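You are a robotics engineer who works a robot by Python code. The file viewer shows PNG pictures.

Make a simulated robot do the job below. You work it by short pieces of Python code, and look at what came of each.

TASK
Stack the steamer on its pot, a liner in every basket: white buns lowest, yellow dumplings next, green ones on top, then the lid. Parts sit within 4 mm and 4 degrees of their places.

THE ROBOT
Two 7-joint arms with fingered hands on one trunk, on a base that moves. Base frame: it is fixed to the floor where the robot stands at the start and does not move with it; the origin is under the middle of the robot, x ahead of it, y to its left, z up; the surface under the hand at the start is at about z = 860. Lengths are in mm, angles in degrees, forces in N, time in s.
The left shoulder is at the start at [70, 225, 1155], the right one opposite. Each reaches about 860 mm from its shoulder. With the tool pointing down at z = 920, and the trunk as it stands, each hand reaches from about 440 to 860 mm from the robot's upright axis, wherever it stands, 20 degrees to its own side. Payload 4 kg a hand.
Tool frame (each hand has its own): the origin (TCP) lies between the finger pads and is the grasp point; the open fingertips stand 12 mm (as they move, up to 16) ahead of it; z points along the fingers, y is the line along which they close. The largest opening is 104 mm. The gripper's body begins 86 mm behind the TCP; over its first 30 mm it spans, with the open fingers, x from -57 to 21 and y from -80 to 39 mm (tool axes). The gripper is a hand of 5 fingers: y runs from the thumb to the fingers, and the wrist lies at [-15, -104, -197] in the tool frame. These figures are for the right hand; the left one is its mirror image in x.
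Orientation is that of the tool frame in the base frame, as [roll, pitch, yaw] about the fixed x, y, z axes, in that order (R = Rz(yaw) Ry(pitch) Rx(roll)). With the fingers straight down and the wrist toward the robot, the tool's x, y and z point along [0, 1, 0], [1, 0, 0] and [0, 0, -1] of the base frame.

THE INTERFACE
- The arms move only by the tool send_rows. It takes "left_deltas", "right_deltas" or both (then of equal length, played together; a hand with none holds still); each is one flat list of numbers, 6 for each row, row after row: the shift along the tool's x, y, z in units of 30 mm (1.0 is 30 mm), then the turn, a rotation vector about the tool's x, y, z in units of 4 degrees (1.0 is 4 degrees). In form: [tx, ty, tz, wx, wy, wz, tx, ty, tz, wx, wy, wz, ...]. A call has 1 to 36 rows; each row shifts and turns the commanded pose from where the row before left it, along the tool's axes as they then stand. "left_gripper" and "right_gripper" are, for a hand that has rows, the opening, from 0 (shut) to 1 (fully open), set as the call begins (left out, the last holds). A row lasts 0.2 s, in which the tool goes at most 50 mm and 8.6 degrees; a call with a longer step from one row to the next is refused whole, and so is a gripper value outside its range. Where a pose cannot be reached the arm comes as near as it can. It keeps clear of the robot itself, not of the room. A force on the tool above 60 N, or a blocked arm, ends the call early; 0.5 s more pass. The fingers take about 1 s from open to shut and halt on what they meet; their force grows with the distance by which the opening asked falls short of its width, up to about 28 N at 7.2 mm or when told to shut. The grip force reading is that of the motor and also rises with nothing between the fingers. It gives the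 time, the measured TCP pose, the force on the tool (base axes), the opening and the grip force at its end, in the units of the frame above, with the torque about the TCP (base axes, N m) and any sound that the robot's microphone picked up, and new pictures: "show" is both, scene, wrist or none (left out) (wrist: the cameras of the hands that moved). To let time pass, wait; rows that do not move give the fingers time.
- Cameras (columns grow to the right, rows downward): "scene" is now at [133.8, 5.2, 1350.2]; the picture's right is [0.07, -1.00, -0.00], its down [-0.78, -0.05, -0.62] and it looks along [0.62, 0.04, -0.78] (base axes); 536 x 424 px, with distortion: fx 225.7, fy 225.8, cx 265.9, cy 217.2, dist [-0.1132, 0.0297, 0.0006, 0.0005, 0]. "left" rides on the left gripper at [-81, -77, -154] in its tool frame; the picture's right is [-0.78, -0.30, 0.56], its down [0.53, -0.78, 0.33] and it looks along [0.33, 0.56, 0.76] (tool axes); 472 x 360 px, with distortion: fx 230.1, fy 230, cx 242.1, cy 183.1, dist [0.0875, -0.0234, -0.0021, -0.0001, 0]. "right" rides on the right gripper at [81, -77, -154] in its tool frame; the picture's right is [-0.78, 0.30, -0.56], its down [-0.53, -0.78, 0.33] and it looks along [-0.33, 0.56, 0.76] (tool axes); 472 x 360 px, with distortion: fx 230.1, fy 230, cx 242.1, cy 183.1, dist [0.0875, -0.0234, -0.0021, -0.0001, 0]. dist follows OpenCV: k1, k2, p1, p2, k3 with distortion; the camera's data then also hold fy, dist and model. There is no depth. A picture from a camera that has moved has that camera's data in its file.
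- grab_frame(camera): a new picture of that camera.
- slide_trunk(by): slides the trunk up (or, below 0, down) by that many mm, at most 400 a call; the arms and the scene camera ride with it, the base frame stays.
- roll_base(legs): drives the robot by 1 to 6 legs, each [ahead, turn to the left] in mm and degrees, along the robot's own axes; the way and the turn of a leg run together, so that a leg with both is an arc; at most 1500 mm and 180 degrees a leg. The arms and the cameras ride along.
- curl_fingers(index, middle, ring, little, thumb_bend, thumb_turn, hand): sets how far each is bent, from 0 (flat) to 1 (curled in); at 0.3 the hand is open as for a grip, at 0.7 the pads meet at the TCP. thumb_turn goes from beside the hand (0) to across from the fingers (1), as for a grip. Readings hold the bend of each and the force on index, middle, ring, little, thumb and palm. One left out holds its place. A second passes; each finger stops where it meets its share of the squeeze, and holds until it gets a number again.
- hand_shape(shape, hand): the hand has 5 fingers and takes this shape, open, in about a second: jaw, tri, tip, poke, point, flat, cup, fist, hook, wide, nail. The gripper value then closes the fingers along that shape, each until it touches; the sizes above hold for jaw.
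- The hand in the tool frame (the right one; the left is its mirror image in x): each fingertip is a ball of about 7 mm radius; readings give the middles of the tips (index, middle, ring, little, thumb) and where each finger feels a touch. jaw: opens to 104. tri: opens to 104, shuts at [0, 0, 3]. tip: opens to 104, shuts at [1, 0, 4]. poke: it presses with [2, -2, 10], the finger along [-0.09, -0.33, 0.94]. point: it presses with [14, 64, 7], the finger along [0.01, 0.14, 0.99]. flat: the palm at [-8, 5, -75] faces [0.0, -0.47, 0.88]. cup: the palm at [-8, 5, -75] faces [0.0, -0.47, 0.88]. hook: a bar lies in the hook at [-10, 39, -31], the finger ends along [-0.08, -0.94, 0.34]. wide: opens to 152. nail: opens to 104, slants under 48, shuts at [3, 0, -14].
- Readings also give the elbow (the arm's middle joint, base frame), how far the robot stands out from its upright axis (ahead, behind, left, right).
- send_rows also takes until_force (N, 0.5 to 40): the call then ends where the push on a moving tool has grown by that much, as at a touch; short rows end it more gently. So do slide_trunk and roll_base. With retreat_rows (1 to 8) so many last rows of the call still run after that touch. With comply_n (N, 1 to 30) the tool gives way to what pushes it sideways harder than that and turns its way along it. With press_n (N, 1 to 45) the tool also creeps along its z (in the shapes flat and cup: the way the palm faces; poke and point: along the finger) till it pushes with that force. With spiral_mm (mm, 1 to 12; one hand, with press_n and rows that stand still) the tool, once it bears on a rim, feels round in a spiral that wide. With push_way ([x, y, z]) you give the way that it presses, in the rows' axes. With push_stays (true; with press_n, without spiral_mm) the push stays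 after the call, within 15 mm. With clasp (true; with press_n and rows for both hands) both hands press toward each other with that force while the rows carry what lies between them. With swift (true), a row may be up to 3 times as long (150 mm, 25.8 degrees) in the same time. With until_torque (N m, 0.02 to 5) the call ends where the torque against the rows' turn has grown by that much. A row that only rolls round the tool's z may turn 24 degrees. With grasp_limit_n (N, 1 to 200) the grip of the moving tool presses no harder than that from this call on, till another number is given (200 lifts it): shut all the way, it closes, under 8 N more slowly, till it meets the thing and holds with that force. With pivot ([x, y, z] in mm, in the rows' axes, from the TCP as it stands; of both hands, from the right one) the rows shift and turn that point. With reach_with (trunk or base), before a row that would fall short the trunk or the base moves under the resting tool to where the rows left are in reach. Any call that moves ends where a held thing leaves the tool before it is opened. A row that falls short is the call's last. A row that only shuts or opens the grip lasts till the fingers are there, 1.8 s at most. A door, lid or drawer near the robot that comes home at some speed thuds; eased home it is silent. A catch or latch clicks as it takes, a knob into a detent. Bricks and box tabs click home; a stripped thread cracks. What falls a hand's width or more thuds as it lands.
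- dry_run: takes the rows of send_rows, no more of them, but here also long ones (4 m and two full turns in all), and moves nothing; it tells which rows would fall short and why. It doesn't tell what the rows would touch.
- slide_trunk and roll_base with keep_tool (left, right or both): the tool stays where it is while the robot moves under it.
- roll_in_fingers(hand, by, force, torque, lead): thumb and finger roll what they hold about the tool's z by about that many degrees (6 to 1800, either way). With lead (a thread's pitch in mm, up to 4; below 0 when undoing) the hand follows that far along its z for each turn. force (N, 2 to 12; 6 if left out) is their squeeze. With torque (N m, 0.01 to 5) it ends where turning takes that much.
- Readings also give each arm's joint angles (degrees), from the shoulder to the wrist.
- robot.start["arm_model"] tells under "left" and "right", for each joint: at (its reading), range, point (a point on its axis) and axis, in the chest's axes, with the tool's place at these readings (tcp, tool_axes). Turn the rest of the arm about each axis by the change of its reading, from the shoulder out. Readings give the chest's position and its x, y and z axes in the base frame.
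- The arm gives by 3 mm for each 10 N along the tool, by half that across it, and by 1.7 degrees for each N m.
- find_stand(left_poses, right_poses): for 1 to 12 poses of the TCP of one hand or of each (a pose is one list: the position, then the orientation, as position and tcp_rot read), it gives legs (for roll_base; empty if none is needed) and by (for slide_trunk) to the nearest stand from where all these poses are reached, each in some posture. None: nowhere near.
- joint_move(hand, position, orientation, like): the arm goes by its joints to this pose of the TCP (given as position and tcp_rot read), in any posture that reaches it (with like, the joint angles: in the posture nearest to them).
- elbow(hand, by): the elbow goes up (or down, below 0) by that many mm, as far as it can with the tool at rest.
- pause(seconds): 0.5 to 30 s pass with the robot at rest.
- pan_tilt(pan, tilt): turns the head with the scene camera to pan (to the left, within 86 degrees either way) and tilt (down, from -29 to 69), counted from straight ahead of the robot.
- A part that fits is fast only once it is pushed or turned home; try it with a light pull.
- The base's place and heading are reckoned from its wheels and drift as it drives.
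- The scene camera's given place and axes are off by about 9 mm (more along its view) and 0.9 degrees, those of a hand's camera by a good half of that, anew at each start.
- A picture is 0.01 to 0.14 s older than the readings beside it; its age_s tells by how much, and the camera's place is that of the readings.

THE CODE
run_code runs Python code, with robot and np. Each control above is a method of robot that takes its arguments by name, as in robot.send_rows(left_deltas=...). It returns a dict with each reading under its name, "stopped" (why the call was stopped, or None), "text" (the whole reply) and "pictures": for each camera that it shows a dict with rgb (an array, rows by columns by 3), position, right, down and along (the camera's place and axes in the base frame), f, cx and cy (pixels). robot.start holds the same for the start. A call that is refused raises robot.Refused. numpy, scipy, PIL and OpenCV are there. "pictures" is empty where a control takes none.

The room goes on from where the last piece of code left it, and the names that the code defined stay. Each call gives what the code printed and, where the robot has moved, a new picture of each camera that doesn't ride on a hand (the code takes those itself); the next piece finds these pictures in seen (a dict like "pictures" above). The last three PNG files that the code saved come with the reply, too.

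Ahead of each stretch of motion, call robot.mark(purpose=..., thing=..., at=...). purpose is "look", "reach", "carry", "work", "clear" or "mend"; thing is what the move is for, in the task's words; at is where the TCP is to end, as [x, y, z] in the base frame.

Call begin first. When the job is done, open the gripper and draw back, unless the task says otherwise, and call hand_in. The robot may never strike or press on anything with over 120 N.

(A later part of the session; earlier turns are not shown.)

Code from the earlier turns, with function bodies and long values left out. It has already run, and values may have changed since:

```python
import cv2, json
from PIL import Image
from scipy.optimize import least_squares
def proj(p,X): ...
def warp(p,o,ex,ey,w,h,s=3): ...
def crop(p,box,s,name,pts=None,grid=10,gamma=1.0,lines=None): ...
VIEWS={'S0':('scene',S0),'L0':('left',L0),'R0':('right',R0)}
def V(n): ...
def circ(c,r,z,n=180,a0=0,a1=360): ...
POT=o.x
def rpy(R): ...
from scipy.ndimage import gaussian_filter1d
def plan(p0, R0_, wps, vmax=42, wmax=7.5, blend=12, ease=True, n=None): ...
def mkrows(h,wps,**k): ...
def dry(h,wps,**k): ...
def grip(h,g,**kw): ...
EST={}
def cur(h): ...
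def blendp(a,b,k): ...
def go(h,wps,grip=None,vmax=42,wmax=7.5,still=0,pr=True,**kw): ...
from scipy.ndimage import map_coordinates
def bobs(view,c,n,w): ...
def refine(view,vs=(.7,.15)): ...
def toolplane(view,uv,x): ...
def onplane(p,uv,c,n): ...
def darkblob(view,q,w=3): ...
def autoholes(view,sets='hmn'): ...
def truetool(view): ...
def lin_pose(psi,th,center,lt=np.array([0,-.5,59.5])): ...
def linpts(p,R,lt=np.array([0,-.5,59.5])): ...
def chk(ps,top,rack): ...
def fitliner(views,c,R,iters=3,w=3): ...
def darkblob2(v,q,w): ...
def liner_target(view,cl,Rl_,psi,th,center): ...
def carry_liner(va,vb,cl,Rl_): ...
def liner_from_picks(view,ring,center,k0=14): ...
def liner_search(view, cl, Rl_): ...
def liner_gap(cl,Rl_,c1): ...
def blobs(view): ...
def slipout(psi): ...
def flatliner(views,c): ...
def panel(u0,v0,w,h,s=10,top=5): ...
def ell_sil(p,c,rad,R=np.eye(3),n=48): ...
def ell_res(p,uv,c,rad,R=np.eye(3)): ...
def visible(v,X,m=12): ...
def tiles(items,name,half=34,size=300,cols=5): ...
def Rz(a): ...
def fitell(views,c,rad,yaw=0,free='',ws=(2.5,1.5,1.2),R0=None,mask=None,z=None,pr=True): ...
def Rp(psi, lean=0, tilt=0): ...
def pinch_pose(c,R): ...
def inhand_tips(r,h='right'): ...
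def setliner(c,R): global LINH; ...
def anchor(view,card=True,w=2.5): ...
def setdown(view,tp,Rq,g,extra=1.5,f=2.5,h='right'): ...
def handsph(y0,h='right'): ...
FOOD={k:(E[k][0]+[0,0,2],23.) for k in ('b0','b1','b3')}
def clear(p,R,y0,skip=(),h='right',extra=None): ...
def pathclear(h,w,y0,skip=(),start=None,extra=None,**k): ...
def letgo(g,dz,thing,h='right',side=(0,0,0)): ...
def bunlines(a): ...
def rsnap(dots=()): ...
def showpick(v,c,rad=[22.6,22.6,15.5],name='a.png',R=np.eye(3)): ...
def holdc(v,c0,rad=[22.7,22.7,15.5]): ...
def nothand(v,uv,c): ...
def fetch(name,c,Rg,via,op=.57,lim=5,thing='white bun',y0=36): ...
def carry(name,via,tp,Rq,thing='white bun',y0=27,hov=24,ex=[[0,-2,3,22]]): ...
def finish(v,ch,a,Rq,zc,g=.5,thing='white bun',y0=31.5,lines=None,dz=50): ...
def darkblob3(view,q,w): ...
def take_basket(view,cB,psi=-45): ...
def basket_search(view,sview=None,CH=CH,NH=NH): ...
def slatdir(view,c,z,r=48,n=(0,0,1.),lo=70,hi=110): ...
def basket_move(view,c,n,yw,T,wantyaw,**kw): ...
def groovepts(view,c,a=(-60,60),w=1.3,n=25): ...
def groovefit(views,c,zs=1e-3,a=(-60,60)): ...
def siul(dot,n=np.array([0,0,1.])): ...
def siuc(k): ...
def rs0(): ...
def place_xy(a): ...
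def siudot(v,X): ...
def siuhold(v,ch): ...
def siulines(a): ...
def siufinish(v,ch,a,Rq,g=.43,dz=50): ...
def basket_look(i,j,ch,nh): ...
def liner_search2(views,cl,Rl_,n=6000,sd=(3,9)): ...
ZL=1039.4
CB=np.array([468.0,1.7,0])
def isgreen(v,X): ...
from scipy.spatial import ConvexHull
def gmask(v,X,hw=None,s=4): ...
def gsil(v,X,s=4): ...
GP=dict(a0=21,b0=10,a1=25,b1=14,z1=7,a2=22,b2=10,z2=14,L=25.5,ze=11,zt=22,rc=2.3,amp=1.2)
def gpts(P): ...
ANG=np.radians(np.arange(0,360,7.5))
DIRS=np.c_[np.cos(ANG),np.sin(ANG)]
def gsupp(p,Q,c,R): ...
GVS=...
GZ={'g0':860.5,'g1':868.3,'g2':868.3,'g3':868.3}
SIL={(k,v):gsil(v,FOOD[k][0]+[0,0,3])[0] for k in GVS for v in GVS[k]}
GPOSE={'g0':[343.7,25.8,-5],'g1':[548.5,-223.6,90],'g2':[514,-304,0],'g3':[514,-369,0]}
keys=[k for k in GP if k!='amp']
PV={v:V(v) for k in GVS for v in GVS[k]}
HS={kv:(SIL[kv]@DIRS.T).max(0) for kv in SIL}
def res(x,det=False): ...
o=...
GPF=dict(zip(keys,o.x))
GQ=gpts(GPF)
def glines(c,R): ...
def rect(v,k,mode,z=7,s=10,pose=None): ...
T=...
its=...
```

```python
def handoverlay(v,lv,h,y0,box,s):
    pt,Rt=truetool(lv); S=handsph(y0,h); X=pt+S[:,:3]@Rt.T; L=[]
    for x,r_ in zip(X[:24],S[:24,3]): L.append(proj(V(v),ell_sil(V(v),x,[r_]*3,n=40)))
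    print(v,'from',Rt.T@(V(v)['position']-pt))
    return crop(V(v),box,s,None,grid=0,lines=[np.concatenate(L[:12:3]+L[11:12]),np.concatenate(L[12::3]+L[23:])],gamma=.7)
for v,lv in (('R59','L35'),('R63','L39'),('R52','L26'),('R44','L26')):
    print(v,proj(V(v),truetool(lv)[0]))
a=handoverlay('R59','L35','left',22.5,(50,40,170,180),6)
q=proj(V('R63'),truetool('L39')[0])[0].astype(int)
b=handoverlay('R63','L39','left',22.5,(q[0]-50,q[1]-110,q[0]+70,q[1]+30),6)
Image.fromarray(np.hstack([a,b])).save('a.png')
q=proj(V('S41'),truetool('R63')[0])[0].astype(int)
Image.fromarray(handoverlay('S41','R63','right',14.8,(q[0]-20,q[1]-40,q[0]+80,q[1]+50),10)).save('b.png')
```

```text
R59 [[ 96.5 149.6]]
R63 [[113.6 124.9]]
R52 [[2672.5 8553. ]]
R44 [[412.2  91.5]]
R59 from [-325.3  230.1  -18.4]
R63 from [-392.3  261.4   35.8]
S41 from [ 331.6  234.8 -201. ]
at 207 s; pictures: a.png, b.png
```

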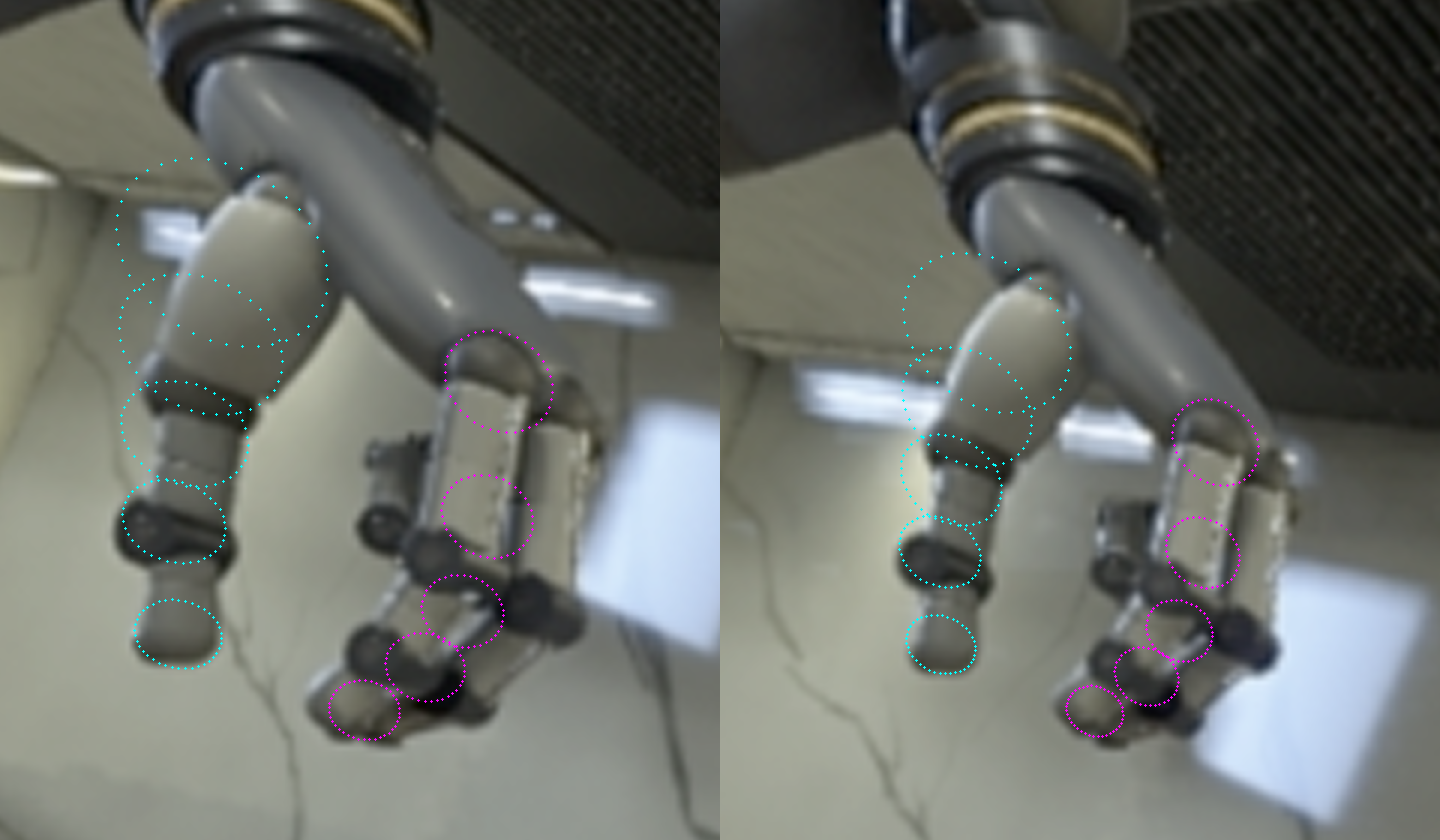

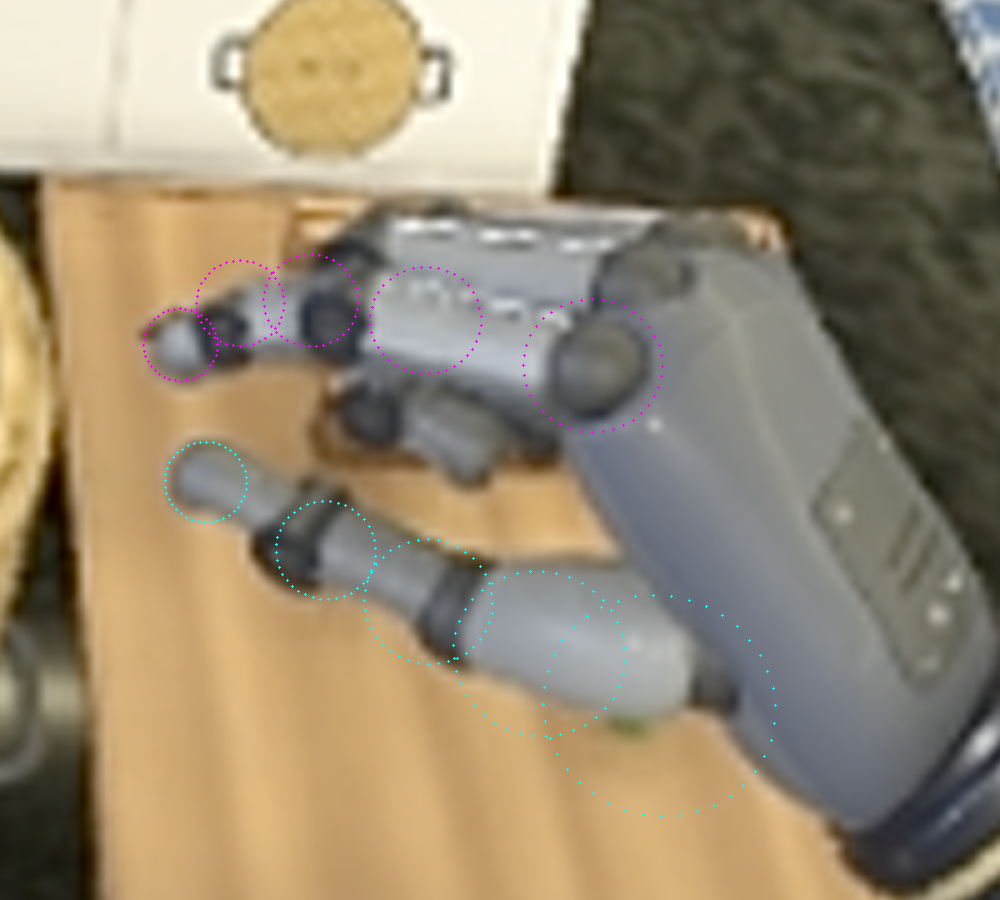

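```python
GZS=np.array([0,2.5,7,11,15,19.]); GSH=dict(a=24.8,b=14.5,s0=.92,s1=.99,s3=.95,s4=.78,s5=.45,L=25.3,ze=9.5,zt=22.,rc=1.9)
def gmodel3(P,flip=1):
    t=np.linspace(0,2*np.pi,72,endpoint=False); S_=[P['s0'],P['s1'],1,P['s3'],P['s4'],P['s5']]
    B=np.concatenate([np.c_[P['a']*s*np.cos(t),P['b']*s*np.sin(t),z+0*t] for s,z in zip(S_,GZS)])
    u=np.sin(np.linspace(-np.pi/2,np.pi/2,25)); u=np.sort(np.r_[u,np.linspace(-.9,.9,61)]); x=P['L']*u
    ph=np.interp(np.abs(x),[0,5.3,10.6,16,20.5,23.5,25.3],np.array([0,1,2,3,4,4.9,5.3])*np.pi)
    return B,np.c_[x,flip*1.5*np.cos(ph),P['ze']+(P['zt']-P['ze'])*np.clip(1-u**2,0,1)**.7]
def gdist(p,uv,c,R,P,flip=1,BC=None):
    # signed distance (px) of picture points from the model's outline
    B,Cc=BC or gmodel3(P,flip); q=proj(p,c+B@R.T); H_=ConvexHull(q).equations
    d1=(uv@H_[:,:2].T+H_[:,2]).max(1)
    Cw=c+Cc@R.T; qc=proj(p,Cw); e=proj(p,np.array([Cw[40]+a for a in (np.zeros(3),*np.eye(3))])); J=(e[1:]-e[0]).T; Mi=np.linalg.inv(np.linalg.cholesky(J@J.T)); sc=np.sqrt(np.sqrt(np.linalg.det(J@J.T)))
    d2=(np.linalg.norm((uv[:,None]-qc[None])@Mi.T,axis=2).min(1)-P['rc'])*sc
    return np.minimum(d1,d2),d2<d1
SIL={}
for k in GVS:
    for v in GVS[k]:
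        if v[0]!='S': e=gsil(v,FOOD[k][0]+[0,0,3])[0]; SIL[k,v]=e[::max(1,len(e)//70)]
kk=list(GSH); FL={}
def res(x,det=False):
    P=dict(zip(kk,x)); out=[]; D={}; BC={f:gmodel3(P,f) for f in (1,-1)}
    for i,k in enumerate(GVS):
        px,py,yw=x[len(kk)+3*i:len(kk)+3*i+3]
        for v in GVS[k]:
            if (k,v) not in SIL: continue
            uv=SIL[k,v]; r_,_=gdist(PV[v],uv,np.array([px,py,GZ[k]]),Rz(yw),P,BC=BC[FL.get(k,1)])
            t=np.roll(uv,-1,0)-np.roll(uv,1,0); nr=np.c_[t[:,1],-t[:,0]]/np.linalg.norm(t,axis=1)[:,None]; nr*=np.sign(((uv-uv.mean(0))*nr).sum()); A=np.c_[nr,np.ones(len(nr))]
            wv=np.array([2.5,2.5,7]); o_=np.linalg.solve(A.T@A+np.diag(wv**2*.5),A.T@np.clip(r_,-2,2)); r_=r_-A@o_; out+=[r_,o_*wv*.7]; D[k,v]=(o_,np.median(np.abs(r_)))
    return D if det else np.concatenate(out+[(x[:len(kk)]-[GSH[k] for k in kk])*np.array([.3,.3,15,15,15,15,15,.5,.5,.5,3])])
x0=np.r_[[GSH[k] for k in kk],np.concatenate([GPOSE[k] for k in GVS])]
for k in GVS:
    c_=[]
    for f in (1,-1): FL[k]=f; c_.append(np.abs(res(x0)).sum())
    FL[k]=(1,-1)[int(np.argmin(c_))]; print(k,np.round(c_))
o=least_squares(res,x0,loss='cauchy',f_scale=.3,max_nfev=25,x_scale=np.r_[1,1,.03,.03,.03,.03,.03,1,1,1,.3,[1,1,2]*4])
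GS=dict(zip(kk,o.x)); print({k:round(v,2) for k,v in GS.items()})
for i,k in enumerate(GVS): GPOSE[k]=o.x[len(kk)+3*i:len(kk)+3*i+3]; print(k,GPOSE[k])
print({kv:(np.round(a,1).tolist(),round(b,2)) for kv,(a,b) in res(o.x,True).items()})
def gout(v,c,R,flip=1):
    B,Cc=gmodel3(GS,flip); X=c+B@R.T; q=proj(V(v),X); return [X[ConvexHull(q).vertices],(c+Cc@R.T)[::2]]
its=[(v,FOOD[k][0]+[0,0,3],gout(v,np.r_[GPOSE[k][:2],GZ[k]],Rz(GPOSE[k][2]),FL[k])) for k,v in (('g0','R13'),('g0','R11'),('g0','L6'),('g0','L1'),('g1','R33'),('g1','R51'),('g2','R47'),('g2','L4'),('g3','L4'),('g3','R0'),('g2','R0'),('g3','R1'))]
tiles(its,'a.png',half=38,size=350,cols=4)
```

```text
g0 [1302. 1305.]
g1 [1302. 1304.]
g2 [1302. 1307.]
g3 [1302. 1296.]
{'a': 24.45, 'b': 14.2, 's0': 0.49, 's1': 0.85, 's3': 0.95, 's4': 0.77, 's5': 0.45, 'L': 25.42, 'ze': 10.23, 'zt': 24.37, 'rc': 1.53}
g0 [343.   26.1  -5. ]
g1 [ 550.5 -223.6   86.7]
g2 [ 513.9 -304.6   -1.3]
g3 [ 514.9 -371.4    0.1]
{('g0', 'L6'): ([0.9, 0.2, 0.6], 0.23), ('g0', 'R13'): ([-0.5, -1.5, 0.2], 0.29), ('g0', 'L19'): ([0.5, 0.0, 0.5], 0.2), ('g0', 'R12'): ([-0.1, -0.1, 0.2], 0.35), ('g0', 'R11'): ([-0.7, 1.4, 0.3], 0.31), ('g0', 'R14'): ([0.2, -0.0, 0.3], 0.19), ('g0', 'R41'): ([0.2, -0.0, 0.1], 0.37), ('g0', 'R9'): ([0.5, 0.1, 0.4], 0.38), ('g0', 'L1'): ([0.0, 0.7, 0.4], 0.27), ('g0', 'L23'): ([-0.0, 0.3, 0.4], 0.21), ('g0', 'R42'): ([-0.1, 0.1, 0.2], 0.38), ('g0', 'L33'): ([0.2, -0.0, 0.4], 0.13), ('g1', 'R33'): ([0.2, 0.9, -0.7], 0.43), ('g1', 'R2'): ([0.1, 0.2, -0.4], 0.25), ('g1', 'R1'): ([0.1, 0.3, -0.4], 0.2), ('g1', 'R32'): ([-0.1, 0.7, -0.6], 0.4), ('g1', 'R51'): ([0.5, 0.2, -0.4], 0.32), ('g1', 'R0'): ([-0.0, 0.0, -0.5], 0.26), ('g1', 'L29'): ([-0.1, 0.1, -0.5], 0.23), ('g2', 'R0'): ([-0.3, -0.4, -0.5], 0.25), ('g2', 'L4'):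 ([0.1, -0.4, -0.5], 0.31), ('g2', 'L20'): ([-0.1, -0.2, -0.5], 0.21), ('g2', 'L16'): ([-0.3, 0.1, -0.6], 0.2), ('g2', 'L32'): ([-0.1, -0.2, -0.5], 0.24), ('g2', 'L30'): ([0.0, -0.0, -0.5], 0.18), ('g3', 'R0'): ([-0.8, -0.2, -0.4], 0.14), ('g3', 'L4'): ([0.1, -0.1, -0.4], 0.25), ('g3', 'L20'): ([-0.3, -0.0, -0.4], 0.16), ('g3', 'L16'): ([-0.3, 0.1, -0.5], 0.22), ('g3', 'L32'): ([-0.0, 0.1, -0.3], 0.21), ('g3', 'L30'): ([-0.0, -0.1, -0.5], 0.13)}
at 207 s; pictures: a.png
```

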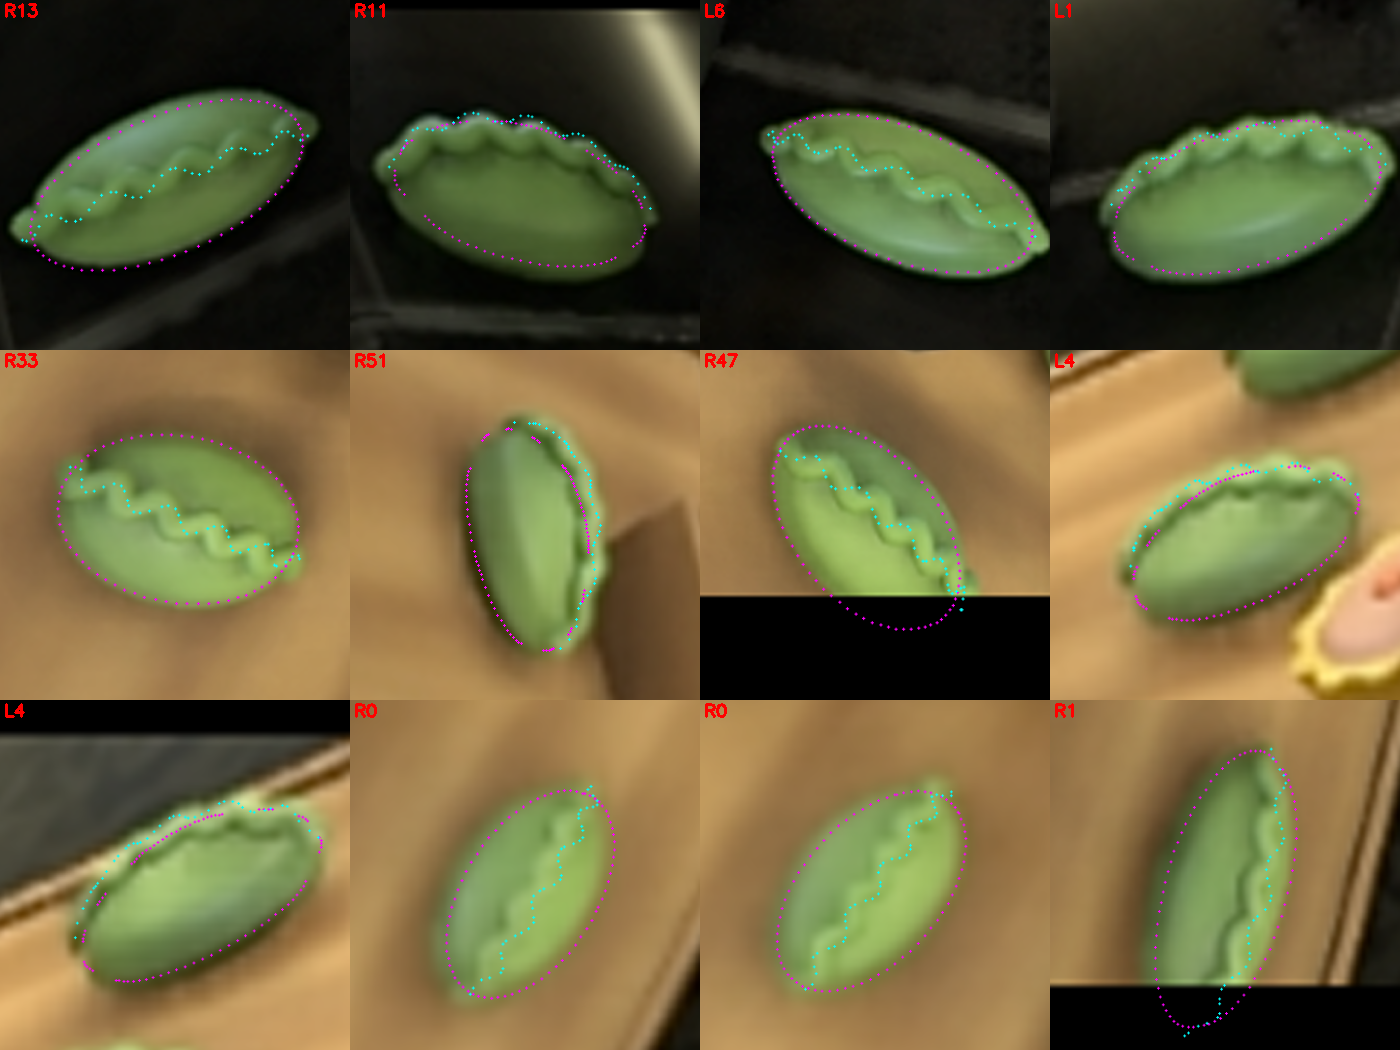

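```python
GS=dict(a=24.7,b=14.4,s0=.86,s1=.97,s3=.95,s4=.78,s5=.45,L=25.3,ze=9.8,zt=22.5,rc=1.9); GBC=gmodel3(GS)
def zcr(x): return GS['ze']+(GS['zt']-GS['ze'])*np.clip(1-(x/GS['L'])**2,0,1)**.7
def samp(p,X):
    q=proj(p,X.reshape(-1,3)); im=p['rgb'].astype(np.float32)
    return np.stack([map_coordinates(im[...,c],[q[:,1],q[:,0]],order=3,mode='nearest') for c in range(3)],-1).reshape(X.shape[:-1]+(3,))
def greenish(C): return (C[...,1]>C[...,0]*1.06)&(C[...,1]>C[...,2]*1.2)
def crimpview(v,c,R,s=10):
    x,y=np.meshgrid(np.arange(-34,34,1/s),np.arange(20,-20,-1/s)); X=c+np.stack([x,y,zcr(x)+.8],-1)@R.T
    im=(255*(np.clip(samp(V(v),X),0,255)/255.)**.75).astype(np.uint8).copy()
    for a in range(-30,31,5): cv2.drawMarker(im,(int((a+34)*s),20*s),(255,0,255),cv2.MARKER_CROSS,7,1)
    cv2.putText(im,v,(4,16),0,.55,(255,0,0),2); return im
def crimpline(v,c,R):
    xs=np.arange(-22,22.1,.25); ys=np.arange(-7,7.1,.25); x,y=np.meshgrid(xs,ys); C=samp(V(v),c+np.stack([x,y,zcr(x)+.8],-1)@R.T)
    ok=greenish(C); g=np.log(np.clip(C[...,1],5,None)); ok=cv2.erode(ok.astype(np.uint8),np.ones((5,5)))>0
    sm=lambda a,s_:gaussian_filter1d(a,s_*4,axis=1,mode='constant')
    hp=(g-sm(g*ok,4)/(sm(ok*1.,4)+1e-6))*ok; A=sm(hp*np.cos(2*np.pi*x/10.4),4)**2+sm(hp*np.sin(2*np.pi*x/10.4),4)**2
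    good=ok[np.abs(ys)<4.6].mean(0)>.97; good&=(np.abs(xs)<18)&(gaussian_filter1d(good*1.,10,mode='constant')>.8)
    if good.sum()<40: return None
    W_=np.clip(A-.2*A.max(0),0,None); yc=(W_*y).sum(0)/(W_.sum(0)+1e-12); k=np.polyfit(xs[good],yc[good],1)
    return np.degrees(np.arctan(k[0])),k[1],xs[good].min(),xs[good].max()
def gedges(v,c,R,w,hand=False):
    p=V(v); B,Cc=GBC; q=proj(p,c+B@R.T); hv=q[ConvexHull(q).vertices]; hv=np.r_[hv,hv[:1]]; d=np.r_[0,np.cumsum(np.linalg.norm(np.diff(hv,axis=0),axis=1))]
    t=np.linspace(0,d[-1],64,endpoint=False); uv=np.c_[np.interp(t,d,hv[:,0]),np.interp(t,d,hv[:,1])]
    tg=np.roll(uv,-1,0)-np.roll(uv,1,0); nr=np.c_[tg[:,1],-tg[:,0]]/np.linalg.norm(tg,axis=1)[:,None]; nr*=np.sign(((uv-uv.mean(0))*nr).sum())
    _,cr=gdist(p,uv+nr*1.0,c,R,dict(GS,rc=3.4),BC=GBC); H_,W_=p['rgb'].shape[:2]; keep=~cr&(uv[:,0]>6)&(uv[:,0]<W_-7)&(uv[:,1]>6)&(uv[:,1]<H_-7)
    if hand: keep&=nothand2(v,uv)
    uv,nr=uv[keep],nr[keep]
    if len(uv)==0: return uv
    ds=np.arange(-w-2,w+2.01,.2); P=uv[:,None]+ds[None,:,None]*nr[:,None]; im=p['rgb'].astype(np.float32)
    C=np.stack([map_coordinates(im[...,k],[P[...,1],P[...,0]],order=3,mode='nearest') for k in range(3)],-1)
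    Fq=np.stack([.6*C.mean(-1),3*(C[...,1]-C[...,0]),1.2*(C[...,1]-C[...,2])],-1); D=gaussian_filter1d(Fq,2.5,axis=1,order=1); M=np.linalg.norm(D,axis=2)*(D[...,1]<.05)
    M[:,np.abs(ds)>w]=0; i=M.argmax(1); n_=np.arange(len(i)); ok=greenish(C[n_,np.clip(i-9,0,None)])&~greenish(C[n_,np.clip(i+9,None,len(ds)-1)])&(np.abs(ds[i])<w-.1)
    return P[n_,i][ok]
def nothand2(v,uv):
    h=VIEWS[v][0]
    if h=='scene': return np.ones(len(uv),bool)
    st=VIEWS[v][1]['st']; pt,Rt=truetool(v); y0=(st[h+'_fingertips'][0][1]-st[h+'_fingertips'][4][1])/2-1
    S=handsph(y0,h)[12:24]; X=pt+S[:,:3]@Rt.T; q=proj(V(v),X); rr=S[:,3]*230/np.linalg.norm(X-V(v)['position'],axis=1)+1.5
    return (np.linalg.norm(uv[:,None]-q[None],axis=2)>rr).all(1)
def gfit(views,c,yaw,ws=(3,2,1.5,1.5),zs=0.01,pr=True,cv=None,R0=np.eye(3)):
    x=np.r_[c,yaw]+1e-4; z0=c[2]
    for w in ws:
        R=Rz(x[3])@R0; ob=[(V(v),gedges(v,x[:3],R,w if v[0]!='S' else min(w,1.3),True)) for v in views]; ob=[o for o in ob if len(o[1])]
        cl_=[(v,crimpline(v,x[:3],R)) for v in (cv if cv is not None else [v for v in views if v[0]!='S' and np.linalg.norm(V(v)['position']-c)<380])]; cl_=[(v,k) for v,k in cl_ if k]; y_=x[3]
        hull=lambda p,uv,x:(lambda H_:(uv@H_[:,:2].T+H_[:,2]).max(1))(ConvexHull(proj(p,x[:3]+GBC[0]@(Rz(x[3])@R0).T)).equations)
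        f=lambda x:np.concatenate([hull(p,uv,x)-x[4+i] for i,(p,uv) in enumerate(ob)]+[x[4:]*2.5,[(x[2]-z0)/zs*.3]]+[[(x[3]-y_-k[0])*.12*(k[3]-k[2])/36]*12 for v,k in cl_])
        o=least_squares(f,np.r_[x,np.zeros(len(ob))],loss='cauchy',f_scale=.4); x=o.x[:4]
    if pr: print(views,'c',x[:3],'yaw',round(x[3],1),'n',[len(u) for _,u in ob],'med',round(float(np.median(np.abs(o.fun))),2),'crimp',[(v,np.round([y_+k[0],*k[1:]],1).tolist()) for v,k in cl_])
    return x[:3],x[3]
for k,vs in (('g0',['R13','R12','R41','L6','L19','R11','L1']),('g1',['R33','R2','R32','R1','R51']),('g2',['R47','R2','R1','R0','L4','L32']),('g3',['R1','R0','L4','L32'])):
    for v in vs[:4]: gfit([v],np.r_[GPOSE[k][:2],GZ[k]],GPOSE[k][2])
    c_,y_=gfit(vs+['S0','S2'],np.r_[GPOSE[k][:2],GZ[k]],GPOSE[k][2],zs=.5); GPOSE[k]=np.r_[c_[:2],y_]; print()
T=[crimpview(v,np.r_[GPOSE[k][:2],GZ[k]],Rz(GPOSE[k][2])) for k,v in (('g0','R13'),('g0','L6'),('g1','R33'),('g2','R47'),('g2','R2'),('g3','R1'))]
Image.fromarray(np.vstack([np.hstack(T[i:i+2]) for i in (0,2,4)])).save('a.png')
```

```text
['R13'] c [357.8  30.9 860.5] yaw 39.8 n [3] med 0.0 crimp [('R13', [39.8, 1.0, -17.8, 11.8])]
['R12'] c [344.4  24.2 860.5] yaw 22.3 n [] med 0.0 crimp [('R12', [22.3, 0.0, -17.8, 17.8])]
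['R41'] c [342.4  23.3 860.5] yaw -36.0 n [1] med 0.0 crimp [('R41', [-36.0, -0.4, -17.8, 17.8])]
['L6'] c [312.1  61.3 860.5] yaw -50.2 n [13] med 0.18 crimp []
['R13', 'R12', 'R41', 'L6', 'L19', 'R11', 'L1', 'S0', 'S2'] c [341.3  25.2 860.5] yaw -7.9 n [1, 1, 2, 3] med 0.31 crimp [('R13', [-2.8, -0.7, -17.8, 17.8]), ('R12', [-6.3, 0.8, -17.8, 17.8]), ('R41', [-10.8, 0.2, -17.8, 17.8]), ('L6', [-23.6, -0.4, -17.8, 17.8]), ('L19', [-19.1, -0.3, -17.8, 17.8]), ('R11', [-5.6, 3.0, -17.8, 17.8]), ('L1', [-10.0, -3.1, -11.8, 17.8])]

['R33'] c [ 550.4 -223.5  868.3] yaw 85.1 n [51] med 0.12 crimp [('R33', [86.5, -1.1, -17.8, 17.8])]
['R2'] c [ 550.4 -223.5  868.3] yaw 85.8 n [52] med 0.09 crimp [('R2', [85.7, -1.5, -17.0, 17.8])]
['R32'] c [ 550.3 -223.4  868.3] yaw 85.2 n [51] med 0.03 crimp [('R32', [84.9, -0.7, -17.8, 17.8])]
['R1'] c [ 550.2 -223.6  868.3] yaw 85.8 n [52] med 0.13 crimp [('R1', [87.6, -1.1, -17.8, 17.8])]
['R33', 'R2', 'R32', 'R1', 'R51', 'S0', 'S2'] c [ 550.3 -223.5  868.9] yaw 85.4 n [51, 52, 51, 52, 25, 32, 42] med 0.12 crimp [('R33', [86.5, -1.2, -17.8, 17.8]), ('R2', [85.6, -1.5, -17.0, 17.8]), ('R32', [84.9, -0.6, -17.8, 17.8]), ('R1', [87.7, -0.9, -17.5, 17.8])]

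['R47'] c [ 514.8 -303.8  868.3] yaw -1.0 n [36] med 0.18 crimp [('R47', [-3.3, 0.7, -17.8, 11.5])]
['R2'] c [ 513.7 -303.8  868.3] yaw 1.4 n [42] med 0.03 crimp [('R2', [1.3, 2.0, -17.8, 15.2])]
['R1'] c [ 513.5 -304.   868.3] yaw 0.1 n [55] med 0.15 crimp [('R1', [0.3, 1.9, -14.8, 15.8])]
['R0'] c [ 513.7 -303.6  868.3] yaw 0.6 n [51] med 0.07 crimp []
['R47', 'R2', 'R1', 'R0', 'L4', 'L32', 'S0', 'S2'] c [ 513.8 -303.6  869.3] yaw 0.9 n [37, 42, 55, 51, 27, 30, 45, 47] med 0.11 crimp [('R47', [-2.8, 0.4, -17.8, 11.0]), ('R2', [1.3, 2.2, -17.8, 14.2]), ('R1', [0.4, 1.9, -14.8, 15.8])]

['R1'] c [ 513.7 -370.5  868.3] yaw 3.0 n [34] med 0.14 crimp [('R1', [4.7, 2.2, -17.8, 11.2])]
['R0'] c [ 514.  -369.6  868.3] yaw 0.2 n [53] med 0.08 crimp []
['L4'] c [ 516.4 -372.7  868.3] yaw -4.7 n [30] med 0.25 crimp []
['L32'] c [ 516.  -372.6  868.3] yaw -2.7 n [30] med 0.17 crimp []
['R1', 'R0', 'L4', 'L32', 'S0', 'S2'] c [ 513.8 -369.3  870.2] yaw 0.8 n [34, 52, 30, 30, 40, 43] med 0.12 crimp [('R1', [6.6, 2.1, -17.8, 10.0])]
at 207 s; pictures: a.png
```

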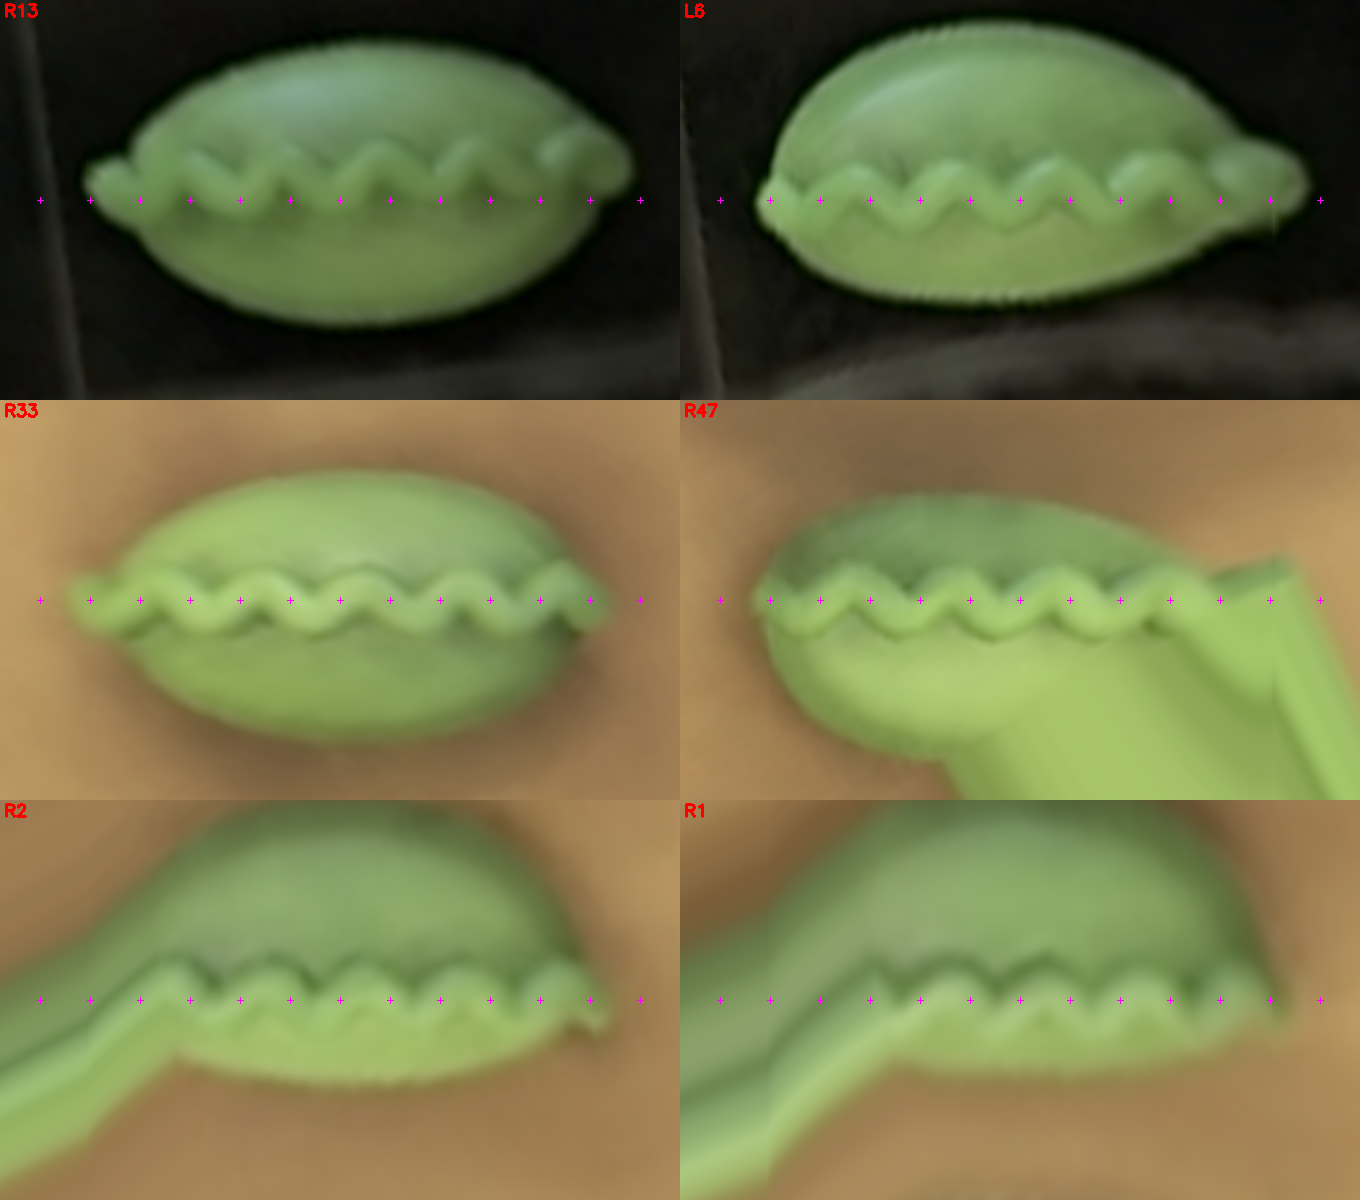

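```python
def greenish(C): return (C[...,1]>C[...,0]*1.06)&(C[...,1]>C[...,2]*1.2)&(C[...,1]-C[...,0]>9)&(C[...,1]>42)
_gfit=gfit
def gfit(views,c,yaw,**k): k.setdefault('cv',[]); return _gfit(views,c,yaw,**k)
GPOSE['g0']=np.array([343,26.1,-5.])
for k,vs in (('g0',['R13','R12','R41','L6','L19','R11','L1']),):
    for v in vs: gfit([v],np.r_[GPOSE[k][:2],GZ[k]],GPOSE[k][2])
    c_,y_=gfit(vs+['S0','S2'],np.r_[GPOSE[k][:2],GZ[k]],GPOSE[k][2],zs=.5); GPOSE[k]=np.r_[c_[:2],y_]
print(GPOSE)
# finer obstacle model: green dumplings as sphere chains, and the whole pot
def gsph(x,y,yw,z): return [(np.array([x,y,z])+Rz(yw)@[t,0,h],r_) for t,h,r_ in ((-19,9,8.5),(-10,11,13),(0,11,14.5),(10,11,13),(19,9,8.5))]
GS_={k:gsph(*GPOSE[k],GZ[k]) for k in GPOSE}; FOOD={}
_clear=clear if '_clear' not in globals() else _clear
def clear(p,R,y0,skip=(),h='right',extra=None):
    out=_clear(p,R,y0,skip,h,extra); S=handsph(y0,h)
    if extra is not None: S=np.r_[S,extra]
    X=p+S[:,:3]@R.T
    for k,L in GS_.items():
        if k not in skip: out[k]=min((np.linalg.norm(X-c,axis=1)-S[:,3]-q).min() for c,q in L)
    return out
def top3(m,n=3): return [(k,round(v_,1)) for k,v_ in sorted(m.items(),key=lambda a:a[1])[:n]]
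GH=9.5
for ln in (-10,-15,-20,-25):
    R=Rp(GPOSE['g0'][2]+90,ln); g=pinch_pose(np.r_[GPOSE['g0'][:2],860.5+GH],R)
    print('g0 across',ln,[top3(clear(g+[0,0,dz],R,28,('g0',)),1) for dz in (0,60,120,180)])
for a,psi,sg in ((45,135.5,-1),(135,45.5,1),(225,135.5,1),(315,45.5,-1)):
    for b in (45,135,225,315):
        if b!=a: GS_['p%d'%b]=gsph(*place_xy(b)[:2],b+90.5,ZL)
    for ln in (10,15,20):
        R=Rp(psi,sg*ln); g=pinch_pose(place_xy(a)+[0,0,ZL+GH],R); print(a,ln,top3(clear(g,R,35)))
    for b in (45,135,225,315): GS_.pop('p%d'%b,None)
```

```text
['R13'] c [343.6  27.3 860.5] yaw -5.5 n [53] med 0.08 crimp []
['R12'] c [343.8  25.8 860.5] yaw -5.3 n [54] med 0.05 crimp []
['R41'] c [344.1  25.5 860.5] yaw -5.0 n [54] med 0.11 crimp []
['L6'] c [342.6  25.8 860.5] yaw -4.9 n [54] med 0.07 crimp []
['L19'] c [343.1  25.8 860.5] yaw -4.8 n [55] med 0.06 crimp []
['R11'] c [341.4  25.9 860.5] yaw -11.3 n [29] med 0.27 crimp []
['L1'] c [343.1  25.2 860.5] yaw -2.9 n [30] med 0.01 crimp []
['R13', 'R12', 'R41', 'L6', 'L19', 'R11', 'L1', 'S0', 'S2'] c [343.3  25.8 860.4] yaw -4.9 n [43, 54, 54, 54, 55, 29, 30, 54, 52] med 0.13 crimp []
{'g0': array([343.3,  25.8,  -4.9]), 'g1': array([ 550.3, -223.5,   85.4]), 'g2': array([ 513.8, -303.6,    0.9]), 'g3': array([ 513.8, -369.3,    0.8])}
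g0 across -10 [[('stack', 1.1)], [('stack', 1.1)], [('stack', 1.7)], [('stack', 22.2)]]
g0 across -15 [[('stack', 6.7)], [('stack', 6.7)], [('stack', 6.7)], [('stack', 26.2)]]
g0 across -20 [[('stack', 12.0)], [('stack', 12.0)], [('stack', 12.0)], [('stack', 30.1)]]
g0 across -25 [[('stack', 17.3)], [('stack', 17.3)], [('stack', 17.3)], [('stack', 32.7)]]
45 10 [('p315', 3.0), ('stack', 3.1), ('p135', 3.1)]
45 15 [('p315', 2.3), ('p135', 2.7), ('stack', 4.3)]
45 20 [('p315', 1.6), ('p135', 1.9), ('stack', 5.4)]
135 10 [('stack', 2.3), ('p225', 3.6), ('p45', 4.3)]
135 15 [('p225', 2.9), ('stack', 3.7), ('p45', 4.0)]
135 20 [('p225', 2.1), ('p45', 3.6), ('stack', 5.0)]
225 10 [('stack', 2.3), ('p315', 3.6), ('p135', 4.3)]
225 15 [('p315', 2.9), ('stack', 3.7), ('p135', 4.0)]
225 20 [('p315', 2.1), ('p135', 3.6), ('stack', 5.0)]
315 10 [('p225', 3.0), ('stack', 3.1), ('p45', 3.1)]
315 15 [('p225', 2.3), ('p45', 2.7), ('stack', 4.3)]
315 20 [('p225', 1.6), ('p45', 1.9), ('stack', 5.4)]
at 207 s; pictures: none, as the robot has not moved
```

```python
EST['right']=blendp(EST['right'],truetool('R63'),.6)
TIPC=np.array([0,-.8,3.3])
Rg=Rp(85.1,-20); cg=np.r_[GPOSE['g0'][:2],860.5+GH]; g=pinch_pose(cg,Rg)
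w=[([355,-60,1085],Rp(72,-12,25)),(g+[-10,-6,120],Rg),(g+[0,0,45],Rg)]
pathclear('right',w+[(g,Rg,20)],28,('g0',))
d=dry('right',w+[(g,Rg,20)])
```

```text
15 rows; nearest [('stack', (5.8, 9)), ('handle', (72.9, 14)), ('g2', (269.0, 0)), ('g1', (270.6, 14))]
right hand would fall short: row 5, 6, 7 (row 5: joint 4 at its end (1 is at the shoulder); short by 15.0 mm and 8.0 degrees; another posture of the arm reaches the last pose; with reach_with the robot looks for a place from which the rows are in reach)
right fingertips at the last pose, as now bent (base frame): [[346.0, 40.0, 869.0], [334.0, 23.0, 921.0], [347.0, 19.0, 933.0], [355.0, 17.0, 944.0], [342.0, 11.0, 870.0]]
at 207 s; pictures: scene
```

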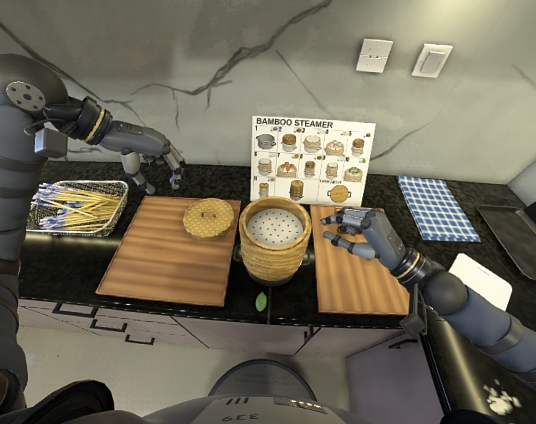

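```python
def wd(p,R): return np.linalg.norm(p+R@[-15,-104,-197]-[70,-225,1284])
w=[([400,-125,1060],Rp(66,-4,36)),([358,-60,975],Rp(80,-14,12)),(g+[-6,-4,62],Rg),(g+[0,0,40],Rg,20)]
p0,R0_=cur('right'); print([round(wd(*q)) for q in plan(p0,R0_,w+[(g,Rg,20)])])
pathclear('right',w+[(g,Rg,20)],28,('g0',))
d=dry('right',w+[(g,Rg,20)])
Ra=Rp(45.5,-20); ta=pinch_pose(CB+[0,0,ZL+GH],Ra)
w2=[(g+[-3,0,45],Rg,25),(g+[-4,6,190],Rp(80,-20)),([375,22,1122],Rp(70,-20)),(ta+[0,0,66],Ra),(ta,Ra,25)]
print([round(wd(*q)) for q in plan(g,Rg,w2)]); pathclear('right',w2,22,('g0',),start=(g,Rg),extra=[[x*.94,0,3.3-x*.34,r_] for x,r_ in ((-19,8.5),(-10,13),(0,14.5),(10,13),(19,8.5))])
Rb=Rp(135.5,-13); tb=pinch_pose(CB+[0,0,ZL+GH],Rb)
rows=mkrows('right',w+[(g,Rg)]+w2+[(tb,Rb),(pinch_pose(place_xy(45)+[0,0,ZL+GH],Rb),Rb)],vmax=90,wmax=14); print(len(rows)//6)
print(robot.dry_run(right_deltas=rows)['text'])
```

```text
[271, 277, 282, 287, 289, 282, 275, 272, 272, 279, 296, 312, 325, 336, 341]
15 rows; nearest [('stack', (-5.3, 9)), ('handle', (72.9, 14)), ('g1', (214.6, 5)), ('g2', (232.9, 5))]
every row is in reach
right fingertips at the last pose, as now bent (base frame): [[346.0, 40.0, 869.0], [334.0, 23.0, 921.0], [347.0, 19.0, 933.0], [355.0, 17.0, 943.0], [342.0, 11.0, 870.0]]
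[335, 320, 302, 284, 269, 261, 264, 277, 294, 313, 334, 345, 345, 346, 347]
15 rows; nearest [('stack', (5.1, 6)), ('handle', (73.4, 0)), ('g1', (250.9, 14)), ('rack', (270.9, 14))]
24
every row is in reach
right fingertips at the last pose, as now bent (base frame): [[486.0, 39.0, 1048.0], [496.0, 24.0, 1101.0], [509.0, 33.0, 1112.0], [516.0, 38.0, 1121.0], [506.0, 18.0, 1049.0]]
at 207 s; pictures: scene
```

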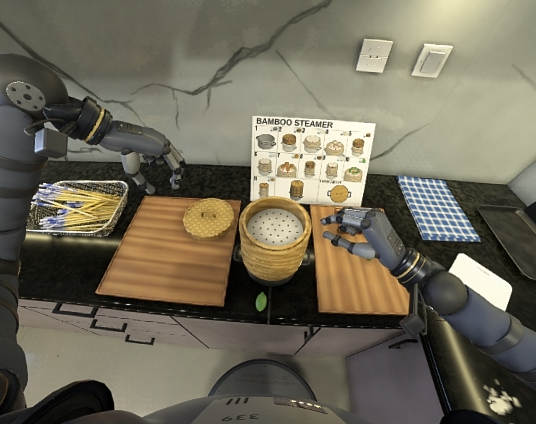

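```python
w=[([388,-132,1055],Rp(66,-6,36)),([332,-72,972],Rp(80,-17,12)),(g+[-14,-10,58],Rg),(g+[0,0,30],Rg,20)]
p0,R0_=cur('right'); print([round(wd(*q)) for q in plan(p0,R0_,w)])
pathclear('right',w,29,('g0',))
d=robot.dry_run(right_deltas=mkrows('right',w))['text']; print(d[:200])
ps=plan(p0,R0_,w); m=min(min(clear(*q,29,('g0',)).values()) for q in ps)
if 'every row is in reach' in d and m>9:
    robot.mark(purpose='reach',thing='green dumpling',at=g.tolist())
    r=go('right',w,grip=.41)
    v=rs0(); c_,y_=gfit([v],np.r_[GPOSE['g0'][:2],860.5],GPOSE['g0'][2])
    pt,Rt=truetool(v); print(pt,rpy(Rt))
    crop(V(v),(120,130,320,320),5,'a.png',grid=20,lines=[proj(V(v),l) for l in gout(v,c_,Rz(y_))],gamma=.75)
```

```text
[270, 273, 276, 278, 278, 269, 258, 249, 245, 255, 276, 299, 316, 322]
14 rows; nearest [('stack', (11.7, 13)), ('handle', (80.9, 13)), ('g1', (219.9, 5)), ('g2', (231.6, 5))]
every row is in reach
right fingertips at the last pose, as now bent (base frame): [[346.0, 40.0, 899.0], [334.0, 23.0, 951.0], [347.0, 19.0, 963.0], [355.0, 17.0, 974.0], [342.0, 11.0, 900.0]]
t 210.9 stopped: None
  right [344.6, 25.5, 902.7] [-179.8, 20.2, 174.8] F [-0.7, 0.0, 0.1] T [0.0, 0.0, -0.01] w 41.6 gf 0.0 ff [0.1, 0.0, 0.0, 0.1, 0.0, 0.0] elb [380.0, -328.5, 1237.3]
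R64 card matches 0
['R64'] c [344.   26.2 860.5] yaw -7.3 n [47] med 0.17 crimp []
[344.5  26.3 902. ] [-179.8   20.3  174.8]
at 211 s; pictures: scene, a.png
```

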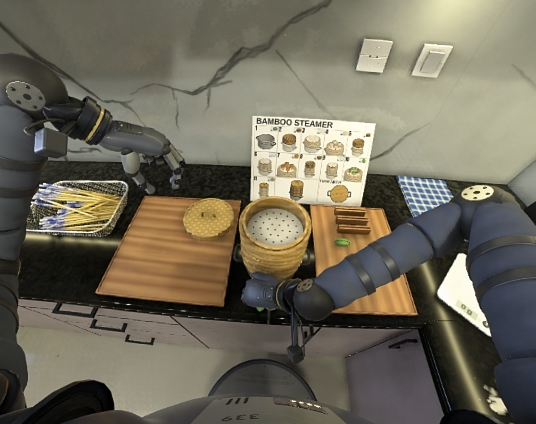

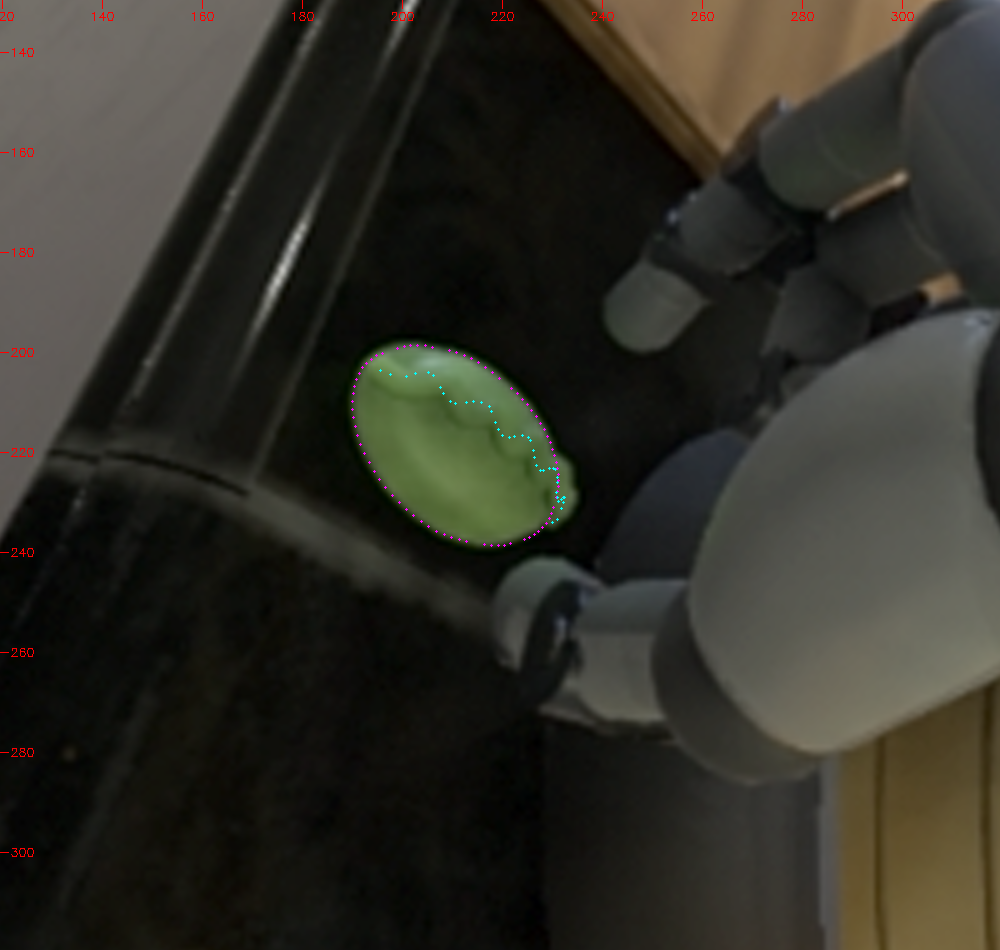

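```python
EST['right']=blendp(EST['right'],truetool(v),.7)
g=pinch_pose(np.r_[(c_[:2]+GPOSE['g0'][:2])/2,860.5+GH],Rg)
r=go('right',[(g,Rg)],vmax=14)
if r['stopped'] is None and np.linalg.norm(r['right_ft_force'])<2.4 and max(r['right_finger forces'])<.6:
    r=grip('right',0.0,grasp_limit_n=5)
v=rs0(); c_,y_=gfit([v],np.r_[GPOSE['g0'][:2],860.5],GPOSE['g0'][2]); pt,Rt=truetool(v); print(pt,rpy(Rt),Rt.T@(c_+[0,0,GH]-pt))
crop(V(v),(160,150,320,300),6,'a.png',grid=20,lines=[proj(V(v),l) for l in gout(v,c_,Rz(y_))],gamma=.75)
```

```text
t 211.9 stopped: None
  right [341.6, 28.3, 874.2] [180.0, 19.7, 175.3] F [0.8, 0.6, -0.5] T [0.02, -0.01, 0.01] w 41.6 gf 0.1 ff [0.1, 0.0, 0.1, 0.1, 0.0, 0.1] elb [375.9, -325.2, 1216.9]
t 213.2 stopped: None
  right [341.8, 28.3, 874.2] [179.9, 19.8, 175.2] F [0.4, -0.9, 1.4] T [-0.01, -0.03, -0.02] w 24.0 gf 4.9 ff [3.5, 0.1, 0.1, 0.0, 3.8, 0.0] elb [375.9, -325.2, 1216.9]
   right_touch [[-0.2, 12.3, 4.7], None, None, None, [0.2, -15.1, 4.8]]
   tips [[0.8, 17.3, 4.1], [-8.5, -4.2, -49.4], [-25.2, -6.8, -57.2], [-36.1, -7.7, -63.0], [0.0, -20.7, 2.8]]
R65 card matches 0
['R65'] c [343.9  24.6 860.5] yaw -8.9 n [31] med 0.17 crimp []
[342.   27.1 873.1] [-180.    19.8  175.1] [-0.9 -2.3  3.6]
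at 213 s; pictures: scene, a.png
```

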